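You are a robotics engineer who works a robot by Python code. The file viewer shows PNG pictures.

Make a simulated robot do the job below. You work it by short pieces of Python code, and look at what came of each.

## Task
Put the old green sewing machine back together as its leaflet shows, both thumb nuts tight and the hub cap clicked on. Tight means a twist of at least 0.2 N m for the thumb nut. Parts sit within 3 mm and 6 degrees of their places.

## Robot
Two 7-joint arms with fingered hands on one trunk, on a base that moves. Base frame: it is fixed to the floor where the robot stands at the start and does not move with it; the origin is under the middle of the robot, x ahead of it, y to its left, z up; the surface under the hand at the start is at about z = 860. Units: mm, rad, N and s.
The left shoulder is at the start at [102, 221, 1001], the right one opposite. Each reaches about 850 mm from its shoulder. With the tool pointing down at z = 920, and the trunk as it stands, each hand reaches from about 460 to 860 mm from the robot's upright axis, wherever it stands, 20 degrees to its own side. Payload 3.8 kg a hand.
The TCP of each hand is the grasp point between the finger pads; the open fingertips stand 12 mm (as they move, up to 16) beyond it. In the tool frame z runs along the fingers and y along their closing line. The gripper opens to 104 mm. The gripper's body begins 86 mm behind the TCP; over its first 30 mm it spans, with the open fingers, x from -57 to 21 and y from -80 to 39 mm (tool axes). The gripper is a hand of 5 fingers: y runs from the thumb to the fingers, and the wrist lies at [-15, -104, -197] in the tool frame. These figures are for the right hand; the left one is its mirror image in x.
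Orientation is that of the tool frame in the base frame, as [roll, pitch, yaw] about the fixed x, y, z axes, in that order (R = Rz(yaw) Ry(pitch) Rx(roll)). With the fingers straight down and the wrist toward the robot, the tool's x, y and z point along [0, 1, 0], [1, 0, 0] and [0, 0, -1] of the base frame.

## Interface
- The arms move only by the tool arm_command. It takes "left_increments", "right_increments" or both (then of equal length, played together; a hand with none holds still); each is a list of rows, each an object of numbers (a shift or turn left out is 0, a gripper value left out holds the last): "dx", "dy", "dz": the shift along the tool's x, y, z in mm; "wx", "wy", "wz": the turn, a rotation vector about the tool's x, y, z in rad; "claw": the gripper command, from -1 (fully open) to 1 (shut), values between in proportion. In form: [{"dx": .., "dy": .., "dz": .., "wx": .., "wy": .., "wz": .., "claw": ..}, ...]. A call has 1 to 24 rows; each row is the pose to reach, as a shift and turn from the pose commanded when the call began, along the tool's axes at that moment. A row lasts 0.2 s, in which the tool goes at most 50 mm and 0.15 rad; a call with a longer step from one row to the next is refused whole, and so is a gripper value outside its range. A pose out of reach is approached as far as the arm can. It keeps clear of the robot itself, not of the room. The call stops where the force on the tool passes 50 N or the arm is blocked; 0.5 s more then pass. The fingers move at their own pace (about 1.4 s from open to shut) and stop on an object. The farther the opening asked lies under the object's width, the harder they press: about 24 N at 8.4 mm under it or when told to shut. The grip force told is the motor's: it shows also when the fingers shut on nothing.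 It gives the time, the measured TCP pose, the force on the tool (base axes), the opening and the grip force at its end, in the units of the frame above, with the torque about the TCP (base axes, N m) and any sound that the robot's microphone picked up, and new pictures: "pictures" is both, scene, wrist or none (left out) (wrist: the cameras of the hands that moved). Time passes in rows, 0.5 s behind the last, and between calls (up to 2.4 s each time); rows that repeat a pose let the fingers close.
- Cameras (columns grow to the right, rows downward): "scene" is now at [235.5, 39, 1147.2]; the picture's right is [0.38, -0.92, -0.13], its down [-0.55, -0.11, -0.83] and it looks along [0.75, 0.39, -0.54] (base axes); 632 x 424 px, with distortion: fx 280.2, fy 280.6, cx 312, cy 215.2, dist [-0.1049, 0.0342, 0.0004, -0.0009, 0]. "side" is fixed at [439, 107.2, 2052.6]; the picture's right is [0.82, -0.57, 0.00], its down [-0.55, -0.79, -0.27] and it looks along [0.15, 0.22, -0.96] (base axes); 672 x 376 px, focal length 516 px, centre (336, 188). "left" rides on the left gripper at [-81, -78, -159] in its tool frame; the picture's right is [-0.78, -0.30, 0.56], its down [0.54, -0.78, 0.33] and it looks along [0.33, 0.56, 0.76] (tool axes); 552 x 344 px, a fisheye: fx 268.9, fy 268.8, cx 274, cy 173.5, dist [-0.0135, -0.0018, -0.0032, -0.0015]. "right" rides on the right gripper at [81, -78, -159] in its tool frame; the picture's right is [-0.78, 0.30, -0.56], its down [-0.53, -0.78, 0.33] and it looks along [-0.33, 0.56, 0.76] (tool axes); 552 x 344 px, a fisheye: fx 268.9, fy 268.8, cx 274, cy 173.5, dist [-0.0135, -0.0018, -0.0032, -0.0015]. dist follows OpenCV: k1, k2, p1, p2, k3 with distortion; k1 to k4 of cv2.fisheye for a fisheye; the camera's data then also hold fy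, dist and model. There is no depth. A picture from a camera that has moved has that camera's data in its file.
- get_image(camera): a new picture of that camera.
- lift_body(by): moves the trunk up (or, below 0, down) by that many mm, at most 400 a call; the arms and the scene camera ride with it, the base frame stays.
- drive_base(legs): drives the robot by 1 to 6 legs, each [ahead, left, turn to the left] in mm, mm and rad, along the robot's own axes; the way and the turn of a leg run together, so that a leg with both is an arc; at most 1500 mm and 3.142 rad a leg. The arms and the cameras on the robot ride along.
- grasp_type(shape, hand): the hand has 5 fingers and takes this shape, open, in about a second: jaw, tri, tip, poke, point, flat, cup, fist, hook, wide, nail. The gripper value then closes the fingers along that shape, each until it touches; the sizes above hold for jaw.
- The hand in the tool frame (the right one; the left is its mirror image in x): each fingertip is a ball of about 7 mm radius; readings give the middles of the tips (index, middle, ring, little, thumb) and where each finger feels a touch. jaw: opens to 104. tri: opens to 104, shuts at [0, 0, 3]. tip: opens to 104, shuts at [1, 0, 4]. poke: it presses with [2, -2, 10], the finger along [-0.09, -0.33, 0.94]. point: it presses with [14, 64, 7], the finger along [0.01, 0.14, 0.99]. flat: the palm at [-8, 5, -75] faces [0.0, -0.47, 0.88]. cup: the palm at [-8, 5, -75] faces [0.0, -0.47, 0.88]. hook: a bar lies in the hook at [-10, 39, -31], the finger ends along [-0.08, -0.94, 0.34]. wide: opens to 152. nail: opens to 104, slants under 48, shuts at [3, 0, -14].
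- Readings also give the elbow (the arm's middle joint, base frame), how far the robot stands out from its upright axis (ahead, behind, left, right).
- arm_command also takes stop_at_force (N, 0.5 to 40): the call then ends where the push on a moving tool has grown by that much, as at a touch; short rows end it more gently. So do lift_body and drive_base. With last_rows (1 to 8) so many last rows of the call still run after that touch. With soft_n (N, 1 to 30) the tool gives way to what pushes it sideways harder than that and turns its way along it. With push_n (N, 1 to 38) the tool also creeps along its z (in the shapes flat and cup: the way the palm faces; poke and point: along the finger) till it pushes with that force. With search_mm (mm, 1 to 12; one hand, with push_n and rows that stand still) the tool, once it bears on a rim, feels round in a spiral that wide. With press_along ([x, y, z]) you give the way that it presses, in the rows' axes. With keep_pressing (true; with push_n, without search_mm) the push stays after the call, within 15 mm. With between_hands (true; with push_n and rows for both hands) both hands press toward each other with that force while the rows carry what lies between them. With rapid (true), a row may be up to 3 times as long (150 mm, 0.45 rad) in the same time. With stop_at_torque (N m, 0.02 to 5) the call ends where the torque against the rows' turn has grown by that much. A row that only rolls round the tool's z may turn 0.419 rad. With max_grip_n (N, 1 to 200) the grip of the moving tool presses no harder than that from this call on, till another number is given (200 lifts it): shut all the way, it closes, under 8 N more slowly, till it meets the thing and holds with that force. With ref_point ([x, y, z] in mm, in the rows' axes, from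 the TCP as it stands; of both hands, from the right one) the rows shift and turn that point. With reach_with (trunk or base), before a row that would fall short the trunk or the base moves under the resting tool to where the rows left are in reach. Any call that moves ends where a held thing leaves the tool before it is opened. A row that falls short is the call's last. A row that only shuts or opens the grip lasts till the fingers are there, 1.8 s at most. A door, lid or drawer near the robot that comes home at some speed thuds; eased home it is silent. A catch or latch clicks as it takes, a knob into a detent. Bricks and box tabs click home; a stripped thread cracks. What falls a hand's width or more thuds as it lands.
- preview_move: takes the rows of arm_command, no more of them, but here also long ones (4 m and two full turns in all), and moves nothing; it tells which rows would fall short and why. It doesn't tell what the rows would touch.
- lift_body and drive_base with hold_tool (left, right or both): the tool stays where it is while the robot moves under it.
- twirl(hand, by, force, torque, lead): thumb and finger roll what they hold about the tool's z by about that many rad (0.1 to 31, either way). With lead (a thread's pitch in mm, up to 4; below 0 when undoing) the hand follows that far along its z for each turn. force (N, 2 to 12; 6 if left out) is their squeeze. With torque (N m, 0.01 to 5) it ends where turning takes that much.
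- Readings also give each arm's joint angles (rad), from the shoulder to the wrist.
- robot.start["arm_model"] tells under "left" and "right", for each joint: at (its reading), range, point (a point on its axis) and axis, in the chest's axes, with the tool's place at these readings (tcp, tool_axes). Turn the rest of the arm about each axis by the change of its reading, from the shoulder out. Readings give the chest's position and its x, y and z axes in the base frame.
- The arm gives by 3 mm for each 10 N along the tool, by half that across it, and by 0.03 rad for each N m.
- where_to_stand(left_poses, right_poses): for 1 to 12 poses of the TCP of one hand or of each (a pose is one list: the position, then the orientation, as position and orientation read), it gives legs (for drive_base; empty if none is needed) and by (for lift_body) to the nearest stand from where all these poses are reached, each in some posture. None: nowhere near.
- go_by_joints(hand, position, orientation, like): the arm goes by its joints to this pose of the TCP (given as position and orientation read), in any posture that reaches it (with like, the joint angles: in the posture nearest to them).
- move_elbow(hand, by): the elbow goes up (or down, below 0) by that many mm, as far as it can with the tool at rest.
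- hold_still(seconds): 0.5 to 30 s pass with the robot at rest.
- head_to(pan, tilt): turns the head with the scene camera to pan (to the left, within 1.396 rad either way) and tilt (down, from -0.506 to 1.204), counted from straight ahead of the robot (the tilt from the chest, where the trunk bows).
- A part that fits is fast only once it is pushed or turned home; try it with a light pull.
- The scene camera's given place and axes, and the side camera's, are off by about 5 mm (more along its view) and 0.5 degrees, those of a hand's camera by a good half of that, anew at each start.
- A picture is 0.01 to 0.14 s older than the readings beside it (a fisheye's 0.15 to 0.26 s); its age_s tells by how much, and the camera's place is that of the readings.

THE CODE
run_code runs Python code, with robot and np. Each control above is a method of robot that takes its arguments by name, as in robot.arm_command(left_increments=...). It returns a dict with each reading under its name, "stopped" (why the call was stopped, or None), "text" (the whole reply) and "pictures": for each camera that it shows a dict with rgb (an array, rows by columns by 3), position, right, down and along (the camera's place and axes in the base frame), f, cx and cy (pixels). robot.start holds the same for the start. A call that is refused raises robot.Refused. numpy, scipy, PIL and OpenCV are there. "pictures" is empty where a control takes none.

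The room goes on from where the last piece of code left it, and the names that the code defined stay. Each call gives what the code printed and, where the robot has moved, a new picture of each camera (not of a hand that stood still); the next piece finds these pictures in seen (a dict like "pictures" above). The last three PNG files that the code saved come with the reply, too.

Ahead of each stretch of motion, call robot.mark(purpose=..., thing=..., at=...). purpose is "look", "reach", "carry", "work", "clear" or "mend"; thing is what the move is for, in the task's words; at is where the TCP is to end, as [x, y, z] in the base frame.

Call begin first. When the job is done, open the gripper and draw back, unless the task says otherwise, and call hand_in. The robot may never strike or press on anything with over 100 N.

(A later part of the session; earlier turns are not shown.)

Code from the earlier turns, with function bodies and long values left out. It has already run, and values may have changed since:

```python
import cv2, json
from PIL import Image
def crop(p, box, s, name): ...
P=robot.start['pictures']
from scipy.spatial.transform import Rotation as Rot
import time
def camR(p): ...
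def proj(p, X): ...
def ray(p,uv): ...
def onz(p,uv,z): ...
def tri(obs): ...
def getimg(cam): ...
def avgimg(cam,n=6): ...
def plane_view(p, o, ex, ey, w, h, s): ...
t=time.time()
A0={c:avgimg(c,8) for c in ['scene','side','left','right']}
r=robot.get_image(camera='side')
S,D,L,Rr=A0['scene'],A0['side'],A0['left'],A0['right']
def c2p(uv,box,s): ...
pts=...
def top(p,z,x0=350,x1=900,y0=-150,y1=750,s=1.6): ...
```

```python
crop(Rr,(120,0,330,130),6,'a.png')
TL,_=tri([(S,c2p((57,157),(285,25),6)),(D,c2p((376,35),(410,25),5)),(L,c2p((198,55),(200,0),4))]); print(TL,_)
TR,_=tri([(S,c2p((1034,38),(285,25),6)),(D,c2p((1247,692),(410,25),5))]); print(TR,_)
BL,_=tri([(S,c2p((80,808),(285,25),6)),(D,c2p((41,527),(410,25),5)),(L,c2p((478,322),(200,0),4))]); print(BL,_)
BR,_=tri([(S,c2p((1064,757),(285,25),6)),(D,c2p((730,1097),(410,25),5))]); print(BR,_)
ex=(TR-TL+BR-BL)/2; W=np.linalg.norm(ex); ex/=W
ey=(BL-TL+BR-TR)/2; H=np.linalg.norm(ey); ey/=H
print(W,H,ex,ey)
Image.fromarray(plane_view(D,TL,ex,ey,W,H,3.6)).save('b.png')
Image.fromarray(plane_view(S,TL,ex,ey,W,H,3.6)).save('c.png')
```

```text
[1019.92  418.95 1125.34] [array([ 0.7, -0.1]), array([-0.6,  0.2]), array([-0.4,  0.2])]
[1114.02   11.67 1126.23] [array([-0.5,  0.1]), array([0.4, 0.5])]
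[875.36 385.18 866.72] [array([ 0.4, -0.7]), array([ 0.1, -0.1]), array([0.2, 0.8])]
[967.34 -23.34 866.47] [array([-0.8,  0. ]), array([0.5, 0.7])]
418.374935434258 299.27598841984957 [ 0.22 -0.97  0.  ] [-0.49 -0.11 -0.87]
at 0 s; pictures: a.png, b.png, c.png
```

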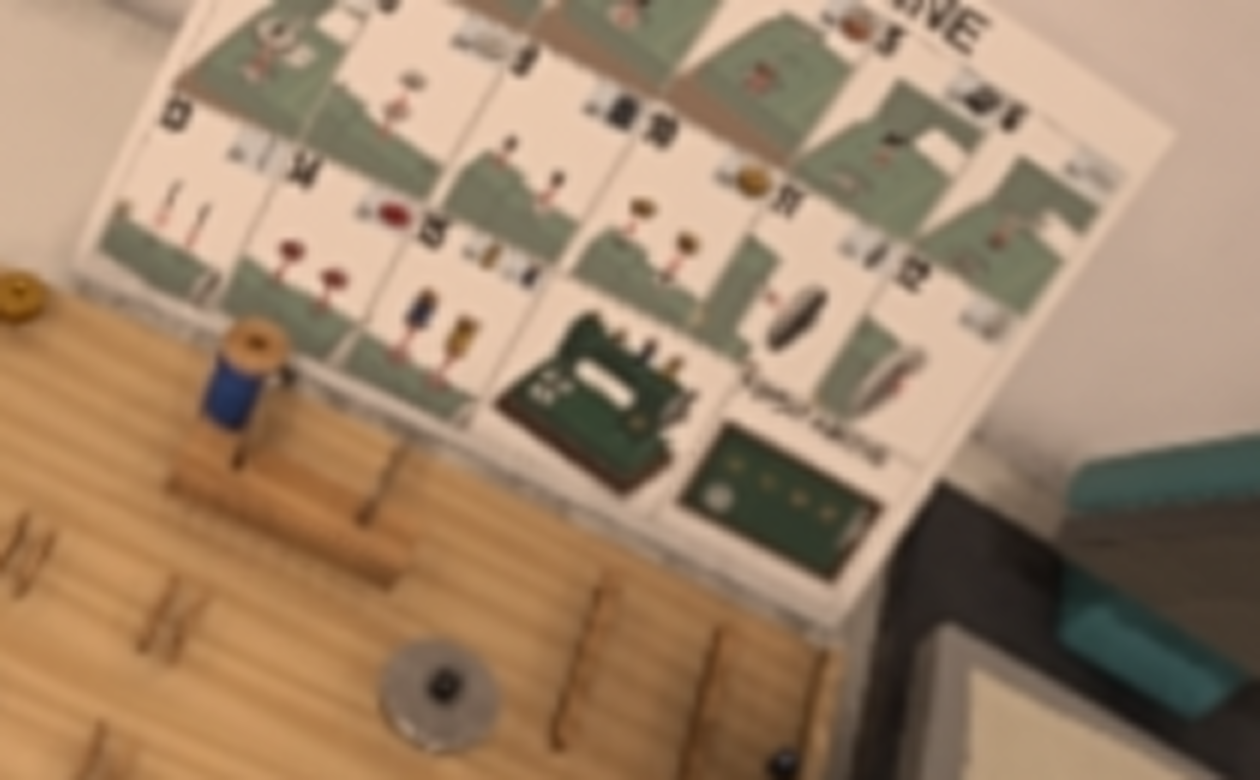

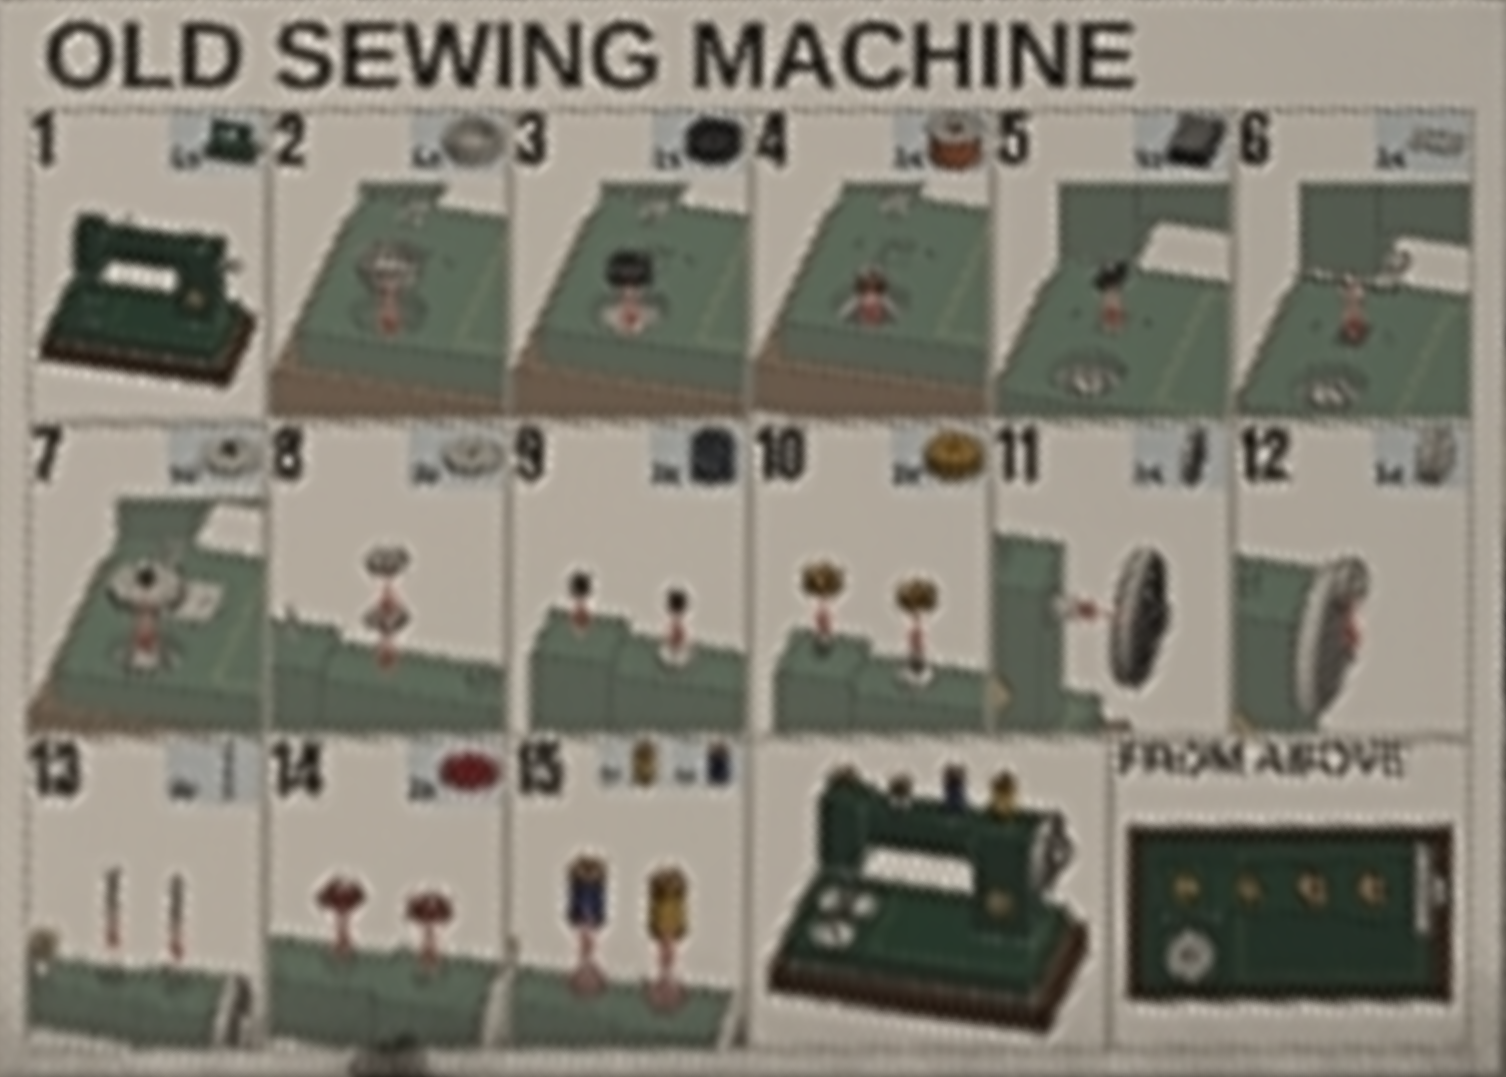

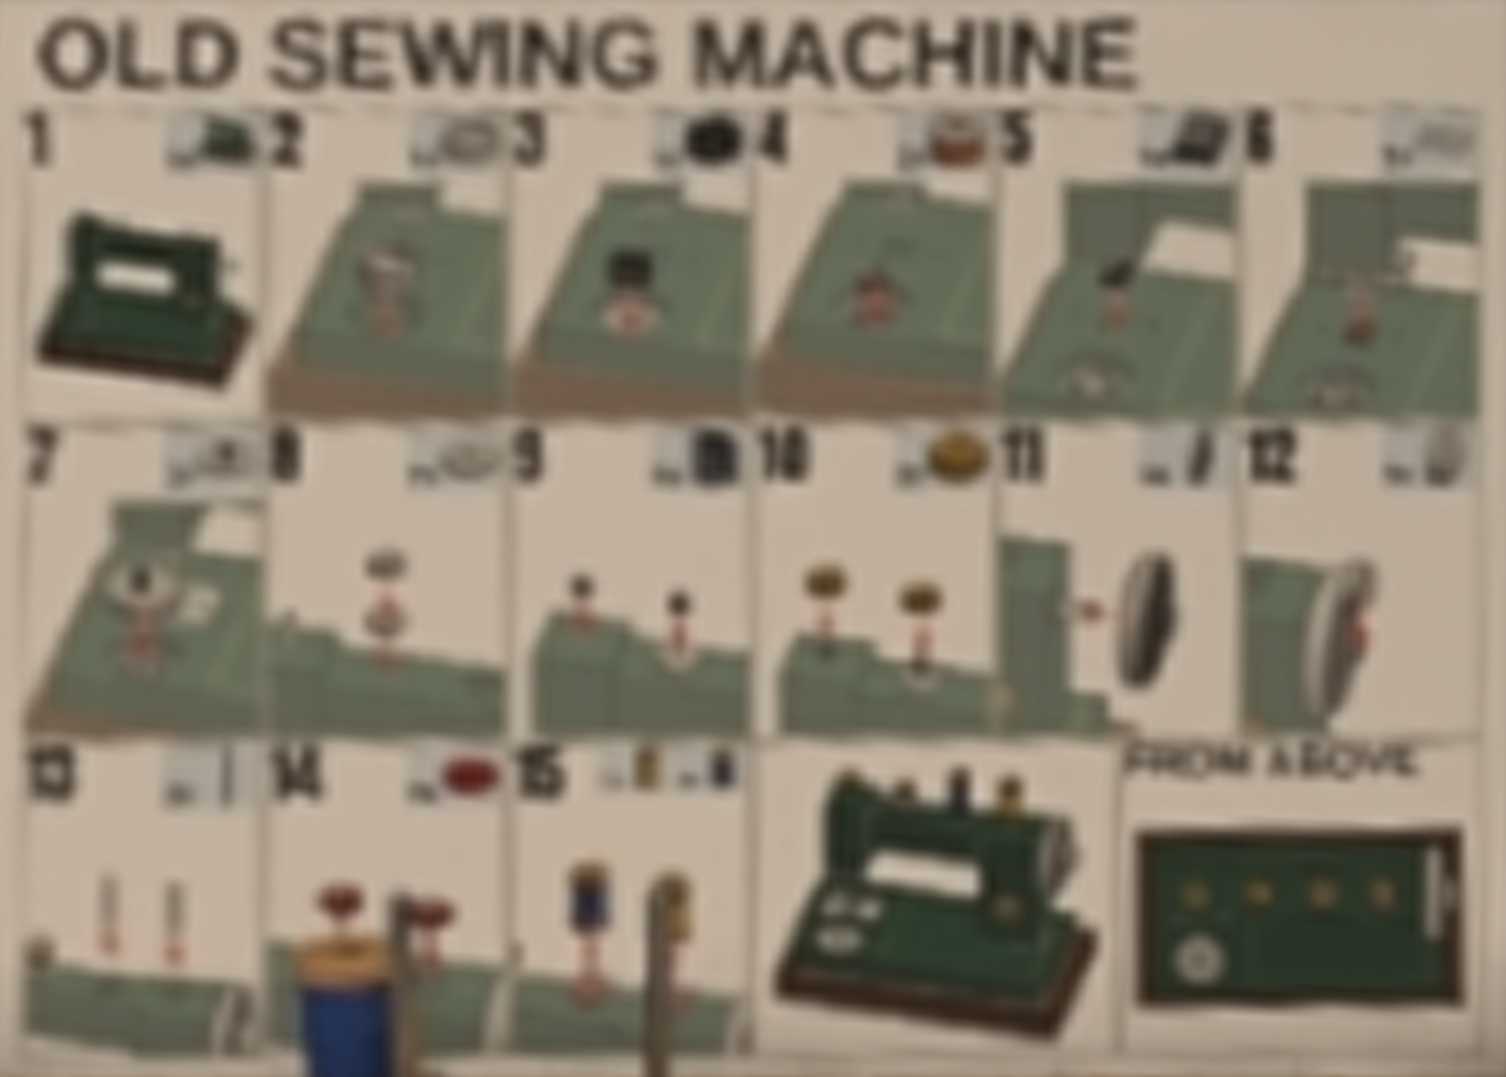

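```python
ANG=0.2235
def Rz(a): return np.array([[np.cos(a),-np.sin(a),0],[np.sin(a),np.cos(a),0],[0,0,1]])
RT=Rz(ANG)
def W_(p): return np.asarray(p,float)@RT.T   # tray -> base
def T_(p): return np.asarray(p,float)@RT     # base -> tray
def grid(im,x0,y0,s,sx,sy,step,col=(255,255,0)):
    # label axes: value at pixel i is x0+sx*i/s
    im=im.copy(); h,w=im.shape[:2]
    for val in np.arange(np.ceil(min(x0,x0+sx*w/s)/step)*step,max(x0,x0+sx*w/s),step):
        i=int(round((val-x0)*sx*s)); cv2.line(im,(i,0),(i,8),col,1); cv2.putText(im,'%g'%val,(i-12,20),0,0.38,col,1)
        for vy in np.arange(np.ceil(min(y0,y0+sy*h/s)/step)*step,max(y0,y0+sy*h/s),step):
            j=int(round((vy-y0)*sy*s)); cv2.circle(im,(i,j),1,col,-1)
    for vy in np.arange(np.ceil(min(y0,y0+sy*h/s)/step)*step,max(y0,y0+sy*h/s),step):
        j=int(round((vy-y0)*sy*s)); cv2.putText(im,'%g'%vy,(2,j+4),0,0.38,col,1)
    return im
def topT(p,z,u0,u1,v0,v1,s,step=50):
    im=plane_view(p,W_([u1,v1,z]),W_([0,-1,0]),W_([-1,0,0]),v1-v0,u1-u0,s)
    return grid(im,v1,u1,s,-1,-1,step) if step else im
def frontT(p,u,v0,v1,z0,z1,s,step=20):
    im=plane_view(p,W_([u,v1,z1]),W_([0,-1,0]),[0,0,-1],v1-v0,z1-z0,s)
    return grid(im,v1,z1,s,-1,-1,step) if step else im
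def sideT(p,v,u0,u1,z0,z1,s,step=20):
    im=plane_view(p,W_([u0,v,z1]),W_([1,0,0]),[0,0,-1],u1-u0,z1-z0,s)
    return grid(im,u0,z1,s,1,-1,step) if step else im
def sv(im,n): Image.fromarray(im).save(n)
sv(topT(D,870,450,1000,-300,750,1.4),'a.png')
sv(frontT(S,678,220,620,900,1160,3.5),'b.png')
sv(np.hstack([cv2.resize(L['rgb'][150:344,400:552],None,fx=3,fy=3),cv2.resize(Rr['rgb'][150:344,0:250],None,fx=3,fy=3)]),'c.png')
for k,o in pts.items(): print(k,T_(tri(o)[0]))
```

```text
felt_r [ 669.05 -196.85  874.06]
disc [644.8  165.76 873.69]
plate [556.61 136.6  871.25]
nutA [612.4   15.56 883.83]
bobbin [525.57 201.65 880.27]
yspool [ 673.24 -152.34  920.98]
boss2 [ 675.25  327.64 1109.26]
boss1 [ 674.67  390.84 1110.33]
stud2 [ 675.88  462.45 1135.6 ]
stud1 [ 673.61  530.5  1136.45]
well [601.81 526.98 943.02]
shaft [ 677.63  252.49 1062.17]
feedhole [665.85 528.04 943.25]
at 0 s; pictures: a.png, b.png, c.png
```

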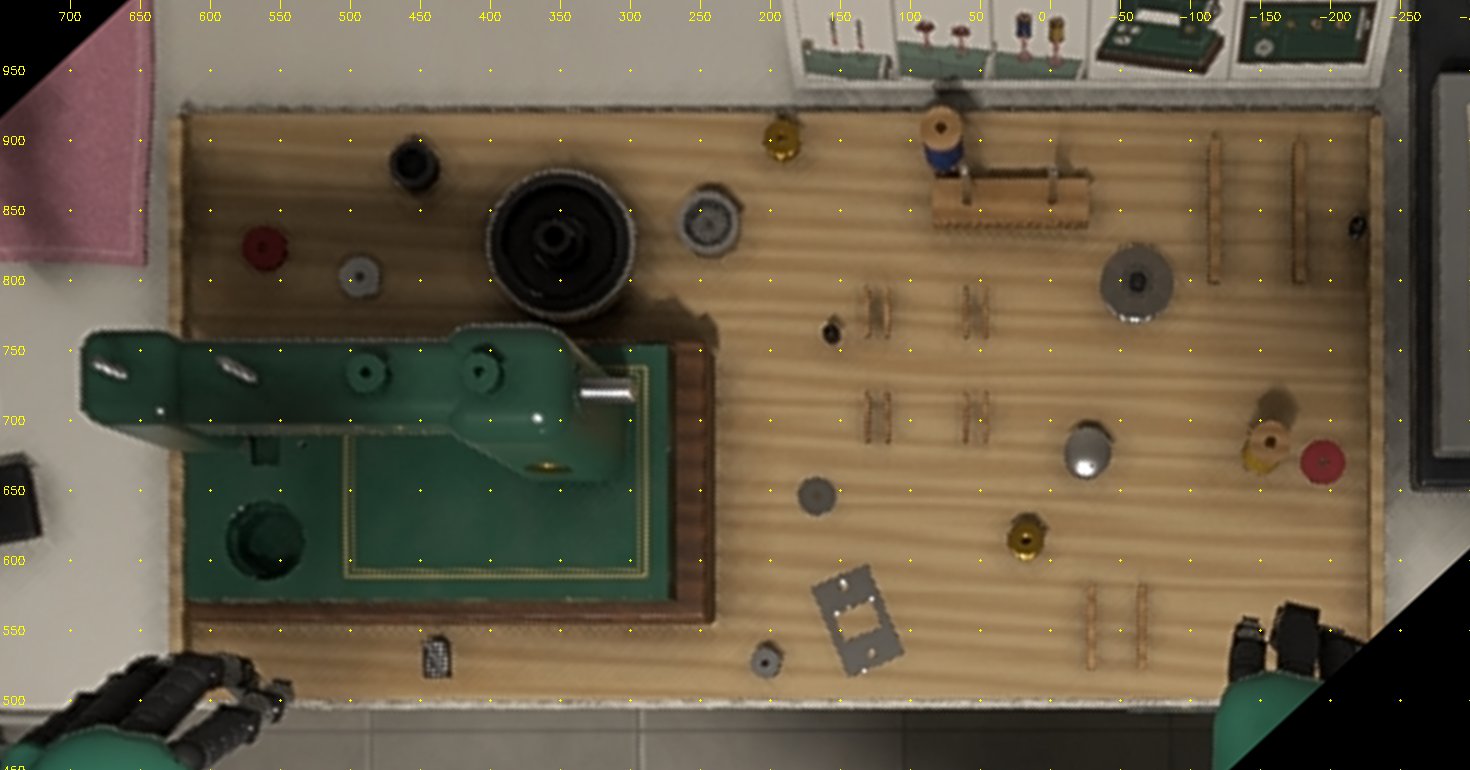

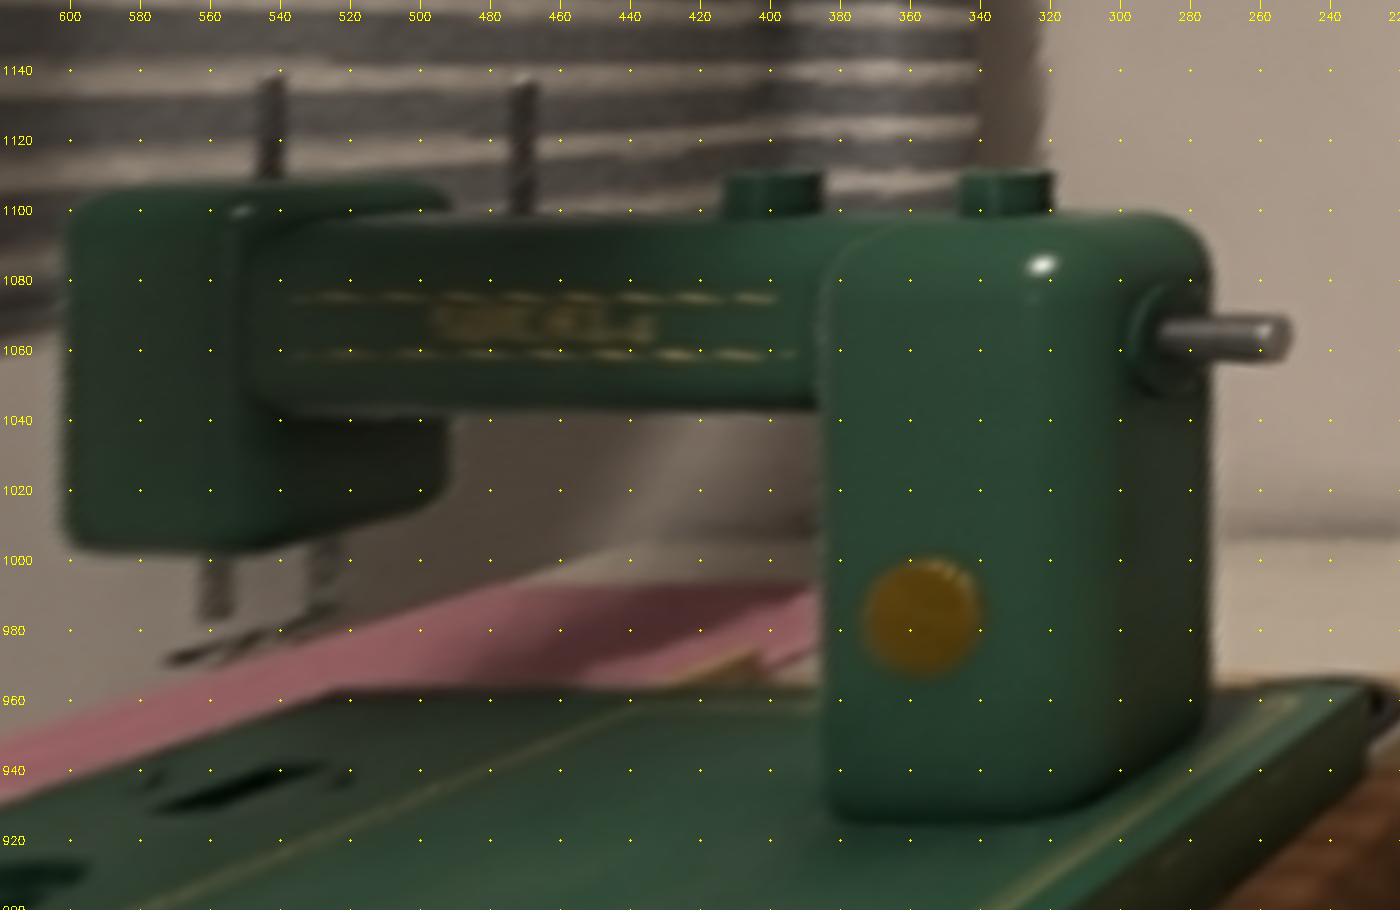

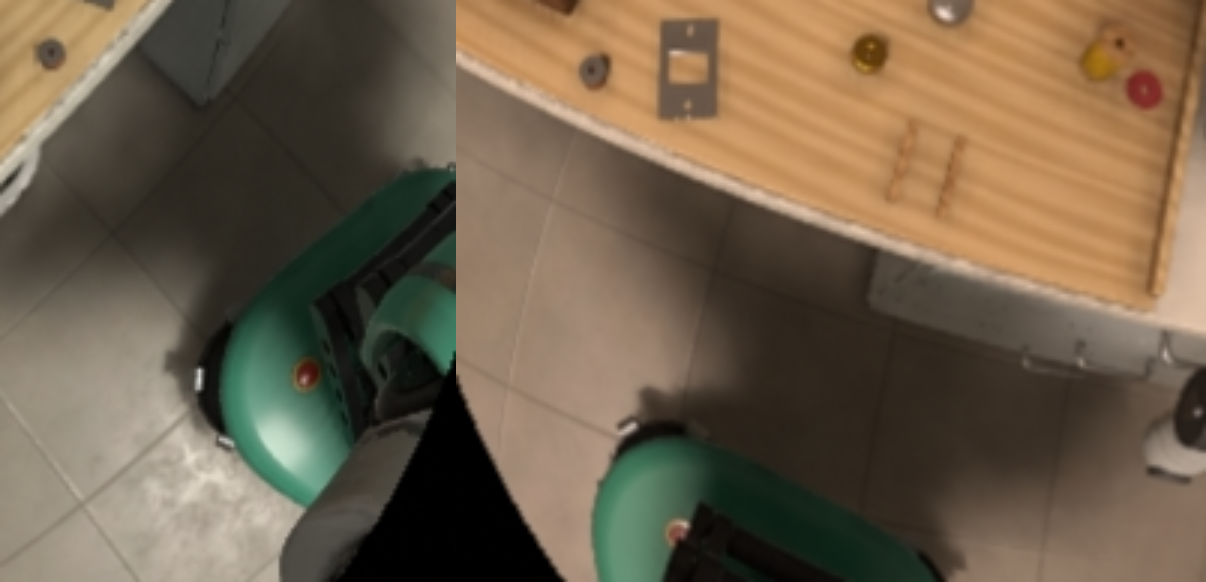

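```python
X,e=tri([(L,(466.3,276.7)),(Rr,(57.3,292.3)),(D,(243.3,336.7))]); print('wheel',X,T_(X),e)
X,e=tri([(L,(468,185)),(Rr,(138,251))]); print('cab corner',X,T_(X),e)
print(T_(onz(L,(468,185),0)),T_(onz(Rr,(138,251),0)))
print('basket',[T_(onz(S,uv,z)) for uv in [(250,402),(240,380)] for z in (0,280)])
print('left panel',T_(onz(S,(143,418),0)))
def topB(p,z,s=1.0): 
    im=plane_view(p,[700,600,z],[0,-1,0],[-1,0,0],1100,900,s); return grid(im,600,700,s,-1,-1,100)
sv(np.hstack([topB(L,100,.7),topB(Rr,100,.7)]),'a.png')
sv(cv2.resize(D['rgb'],None,fx=2.2,fy=2.2,interpolation=cv2.INTER_CUBIC),'b.png')
sv(cv2.resize(S['rgb'],None,fx=2.2,fy=2.2,interpolation=cv2.INTER_CUBIC),'c.png')
def rpy(R): return Rot.from_matrix(R).as_euler('xyz')
def Rrpy(o): return Rot.from_euler('xyz',o).as_matrix()
Rdown=np.array([[0,1,0],[1,0,0],[0,0,-1.]])
def pose(pT,R): return list(map(float,W_(pT)))+list(map(float,rpy(R)))
for nm,kw in [('race+well R',dict(right_poses=[pose([841,243,885],RT@Rdown),pose([602,527,945],RT@Rdown)])),
              ('stud R',dict(right_poses=[pose([675,530,1150],RT@Rdown)])),
              ('case L',dict(left_poses=[pose([880,452,885],RT@Rz(-1.2)@Rdown)]))]:
    r=robot.where_to_stand(**kw); print(nm,r['text'])
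```

```text
wheel [160.38 274.84 184.73] [217.31 232.46 184.73] [array([-0.8, -0.7]), array([0.2, 0.7]), array([-0.7,  0.4])]
cab corner [536.63  23.76  47.94] [528.55 -95.77  47.94] [array([-0.5, -0.3]), array([-0. ,  0.7])]
[ 531.71 -110.44    0.  ] [536.44 -98.89   0.  ]
basket [array([643.83, 457.26,   0.  ]), array([544.85, 342.2 , 280.  ]), array([722.13, 530.62,   0.  ]), array([604.04, 397.65, 280.  ])]
left panel [521.21 876.65   0.  ]
race+well R legs: [[150.0, 450.0, 0.0]]
by: 0.0
stud R legs: [[150.0, 450.0, 0.0]]
by: 200.0
case L legs: [[225.0, 225.0, 0.0]]
by: 0.0
at 0 s; pictures: scene, side, a.png, b.png, c.png
```

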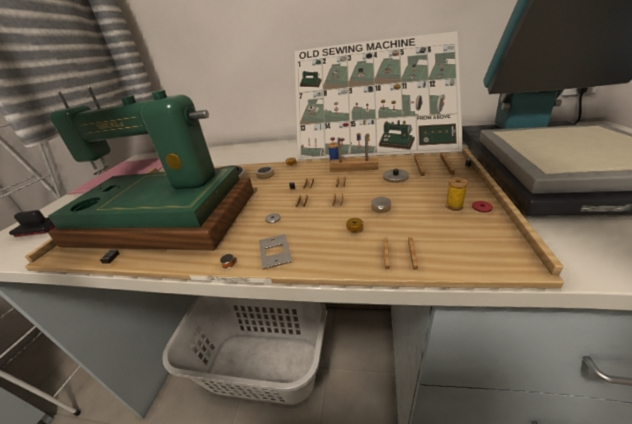

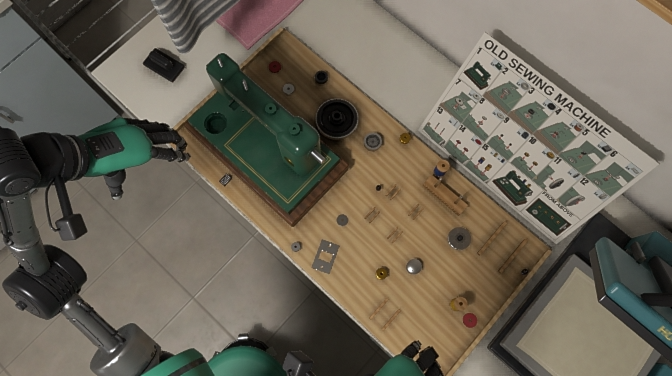

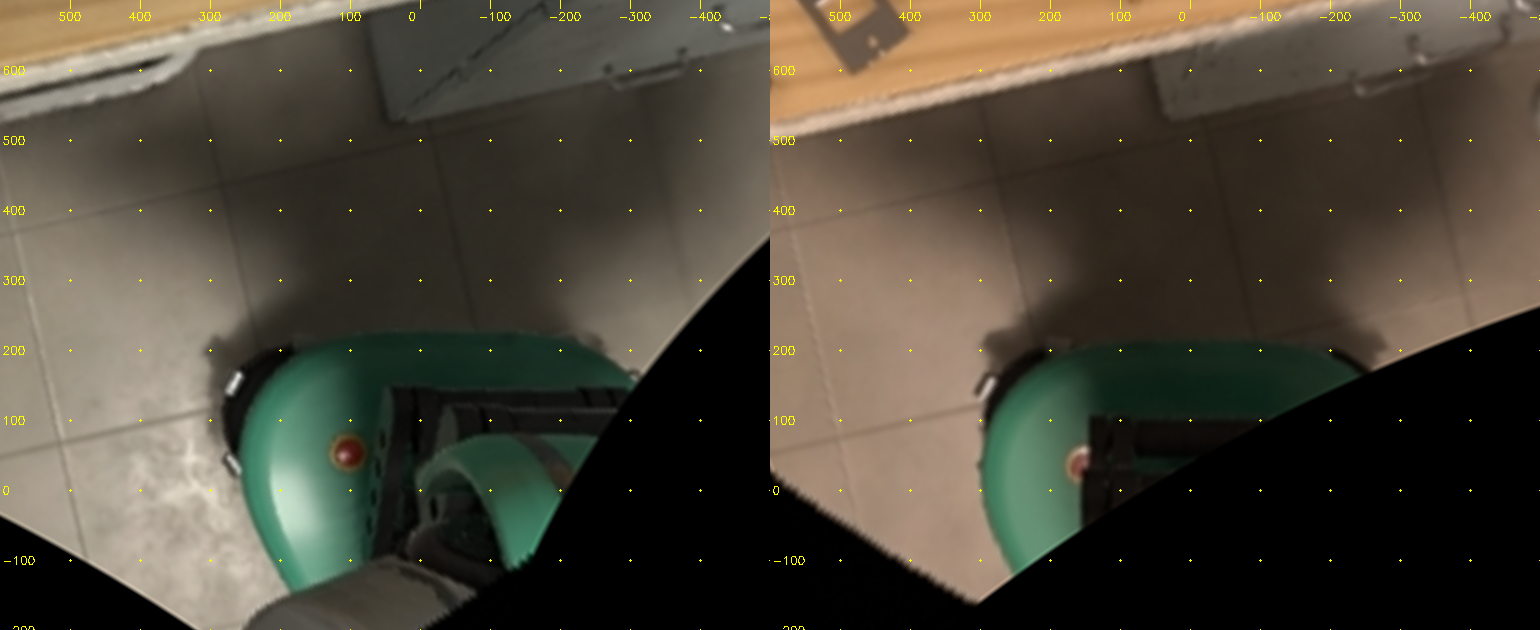

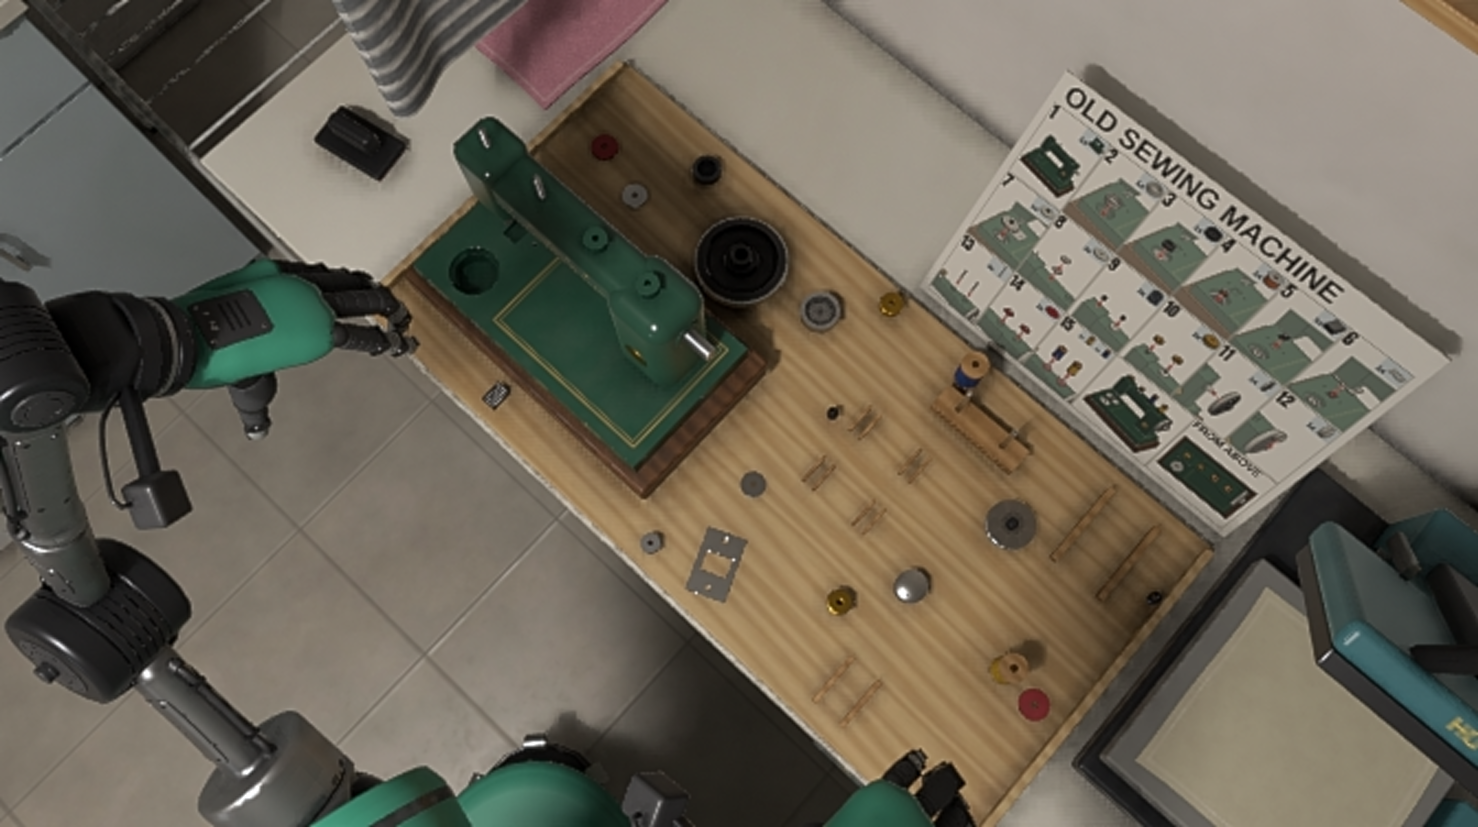

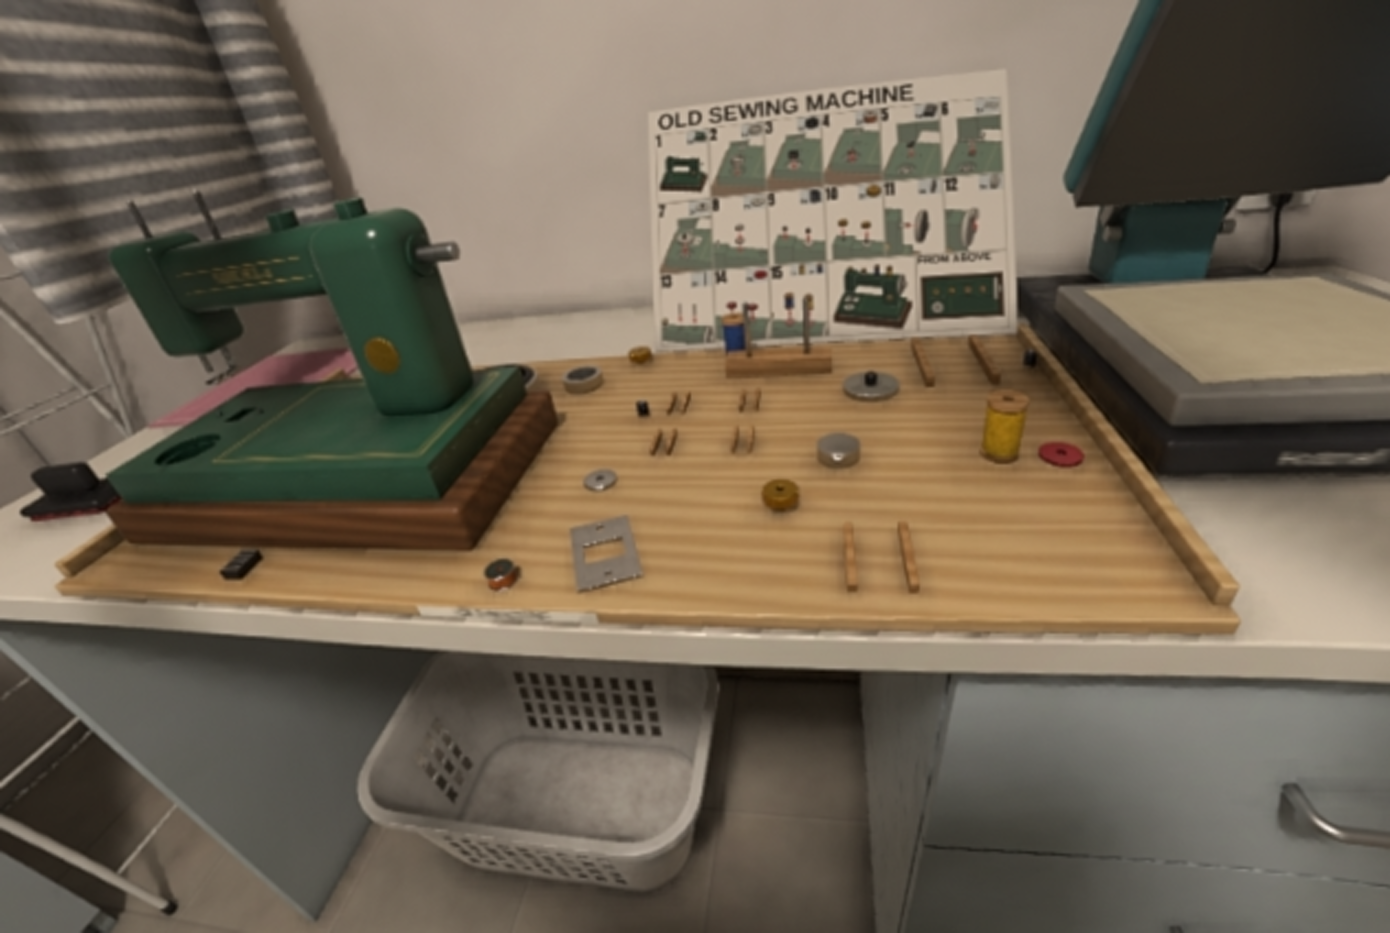

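```python
sv(cv2.resize(L['rgb'],None,fx=2.6,fy=2.6,interpolation=cv2.INTER_CUBIC),'a.png')
sv(cv2.resize(Rr['rgb'],None,fx=2.6,fy=2.6,interpolation=cv2.INTER_CUBIC),'b.png')
q=lambda uv,s=2.2:c2p(uv,(0,0),s)
print('table corner',T_(onz(D,q((200,160)),860)))
for z in (1000,1100,1200,1400,1600): print(z,'towel D',T_(onz(D,q((405,112)),z)),' S low corner',T_(onz(S,q((50,322)),z-100)) if z<1200 else '')
print('towel corner',*[T_(x) if i==0 else x for i,x in enumerate(tri([(D,q((405,112))),(S,q((50,322)))]))])
print('cab left', T_(onz(S,q((110,915)),0)),T_(onz(D,q((245,245)),0)), T_(onz(D,q((0,30)),0)),T_(onz(D,q((0,30)),850)))
print('press lid corner',*[T_(x) if i==0 else x for i,x in enumerate(tri([(D,q((1310,535))),(S,q((1068,185)))]))])
print('press platen',*[T_(x) if i==0 else x for i,x in enumerate(tri([(D,q((1262,562))),(S,q((1060,287)))]))])
print('press platen front',*[T_(x) if i==0 else x for i,x in enumerate(tri([(D,q((1110,755))),(S,q((1175,392)))]))])
```

```text
table corner [496.1  899.37 860.  ]
1000 towel D [ 670.72  680.5  1000.  ]  S low corner [1336.13 1828.74  900.  ]
1100 towel D [ 649.92  616.54 1100.  ]  S low corner [ 892.02 1083.23 1000.  ]
1200 towel D [ 629.13  552.58 1200.  ]  S low corner 
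1400 towel D [ 587.54  424.65 1400.  ]  S low corner 
1600 towel D [ 545.95  296.73 1600.  ]  S low corner 
towel corner [ 649.55  652.87 1054.96] [array([-5.7,  0.9]), array([ 8. , -1.1])]
cab left [ 469.39 1308.64    0.  ] [ 468.05 1336.36    0.  ] [ 441.4  2076.19    0.  ] [ 445.73 1219.41  850.  ]
press lid corner [ 929.17 -262.98 1023.15] [array([0.8, 1.1]), array([-1.3,  0.1])]
press platen [ 921.37 -269.26  922.23] [array([0.6, 0.8]), array([-1.,  0.])]
press platen front [ 672.12 -270.03  923.03] [array([0.4, 0.8]), array([-1.2, -0.1])]
at 0 s; pictures: a.png, b.png
```

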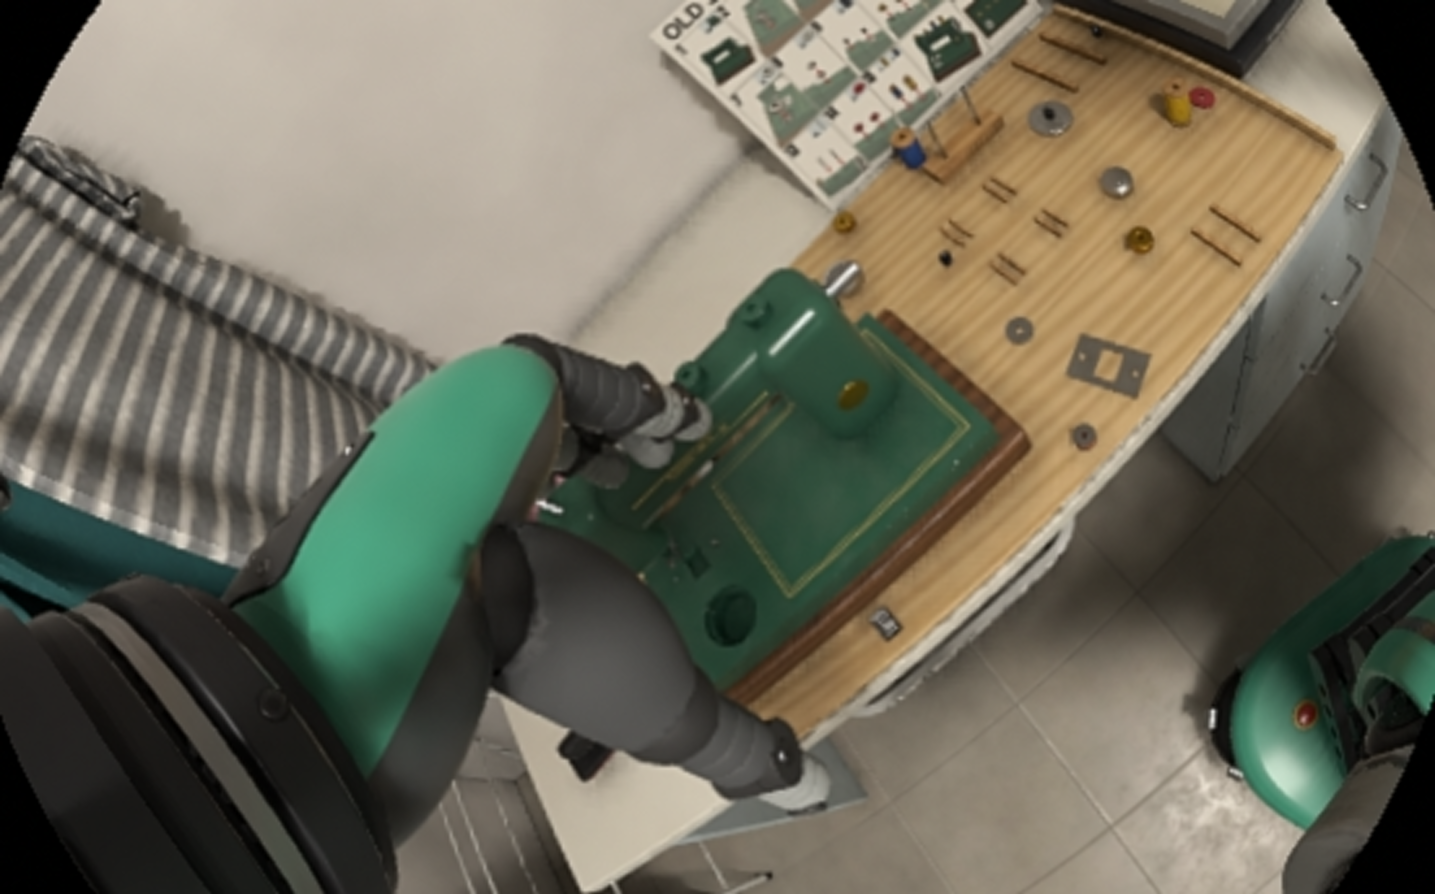

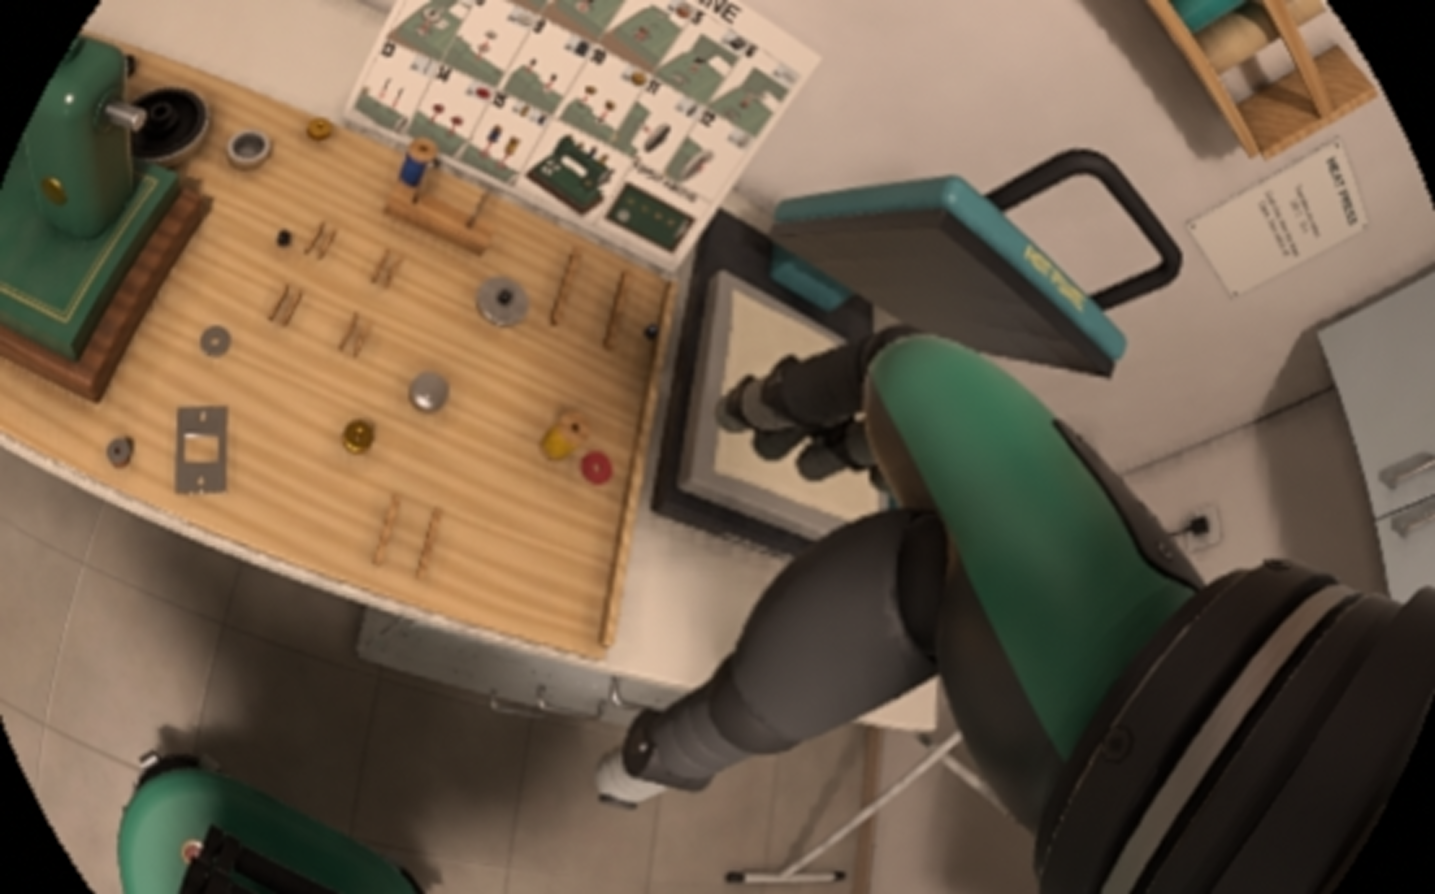

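```python
robot.mark(purpose='look',thing='room left of the sewing machine',at=[467.5,17.5,1258.0])
r=robot.head_to(pan=0.95,tilt=-0.15)
print(r['text'])
S1=avgimg('scene',3)
sv(cv2.resize(S1['rgb'],None,fx=2.2,fy=2.2,interpolation=cv2.INTER_CUBIC),'a.png')
```

```text
clock: 1.4
left_position: [336.7, 466.6, 1286.5]
left_orientation: [3.14, -0.001, 1.571]
left_wrist_force: [0.2, -0.2, 0.8]
left_torque: [0.01, -0.01, 0.03]
left_opening: 103.9
left_finger_force: 0.0
left_shape: jaw
left_fingertips: [[-6.1, 58.3, 3.0], [11.1, 58.9, 3.8], [27.7, 60.6, 0.5], [42.9, 57.2, -18.9], [0.1, -59.0, 1.4]]
left_joint angles: [0.504, 2.197, 0.794, 1.065, 1.983, -2.011, -0.03]
left_elbow: [89.6, 441.0, 1191.6]
right_position: [467.5, 17.5, 1258.1]
right_orientation: [3.141, 0.001, 1.571]
right_wrist_force: [0.3, 0.1, -0.2]
right_torque: [0.0, -0.03, 0.0]
right_opening: 103.5
right_finger_force: 0.0
right_shape: jaw
right_fingertips: [[5.7, 57.3, 2.7], [-11.0, 58.9, 3.8], [-27.3, 58.8, 0.0], [-43.1, 57.2, -18.5], [-0.2, -59.5, 1.7]]
right_joint angles: [2.74, 0.101, -1.192, 1.026, -1.607, 2.009, -2.187]
right_elbow: [290.6, -225.0, 1227.3]
trunk travel left (down, up): [-100.0, 356.0]
robot x, y, heading: [-0.7, 2.3, -0.003]
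stands out: [544.0, 316.0, 528.0, 301.0]
chest position: [64.6, 0.6, 1013.5]
chest axes: [[0.9459, 0.0, -0.3245], [0.0, 1.0, -0.0001], [0.3245, 0.0001, 0.9459]]
head pan, tilt: [0.949, -0.15]
at 1 s; pictures: scene, side, a.png
```

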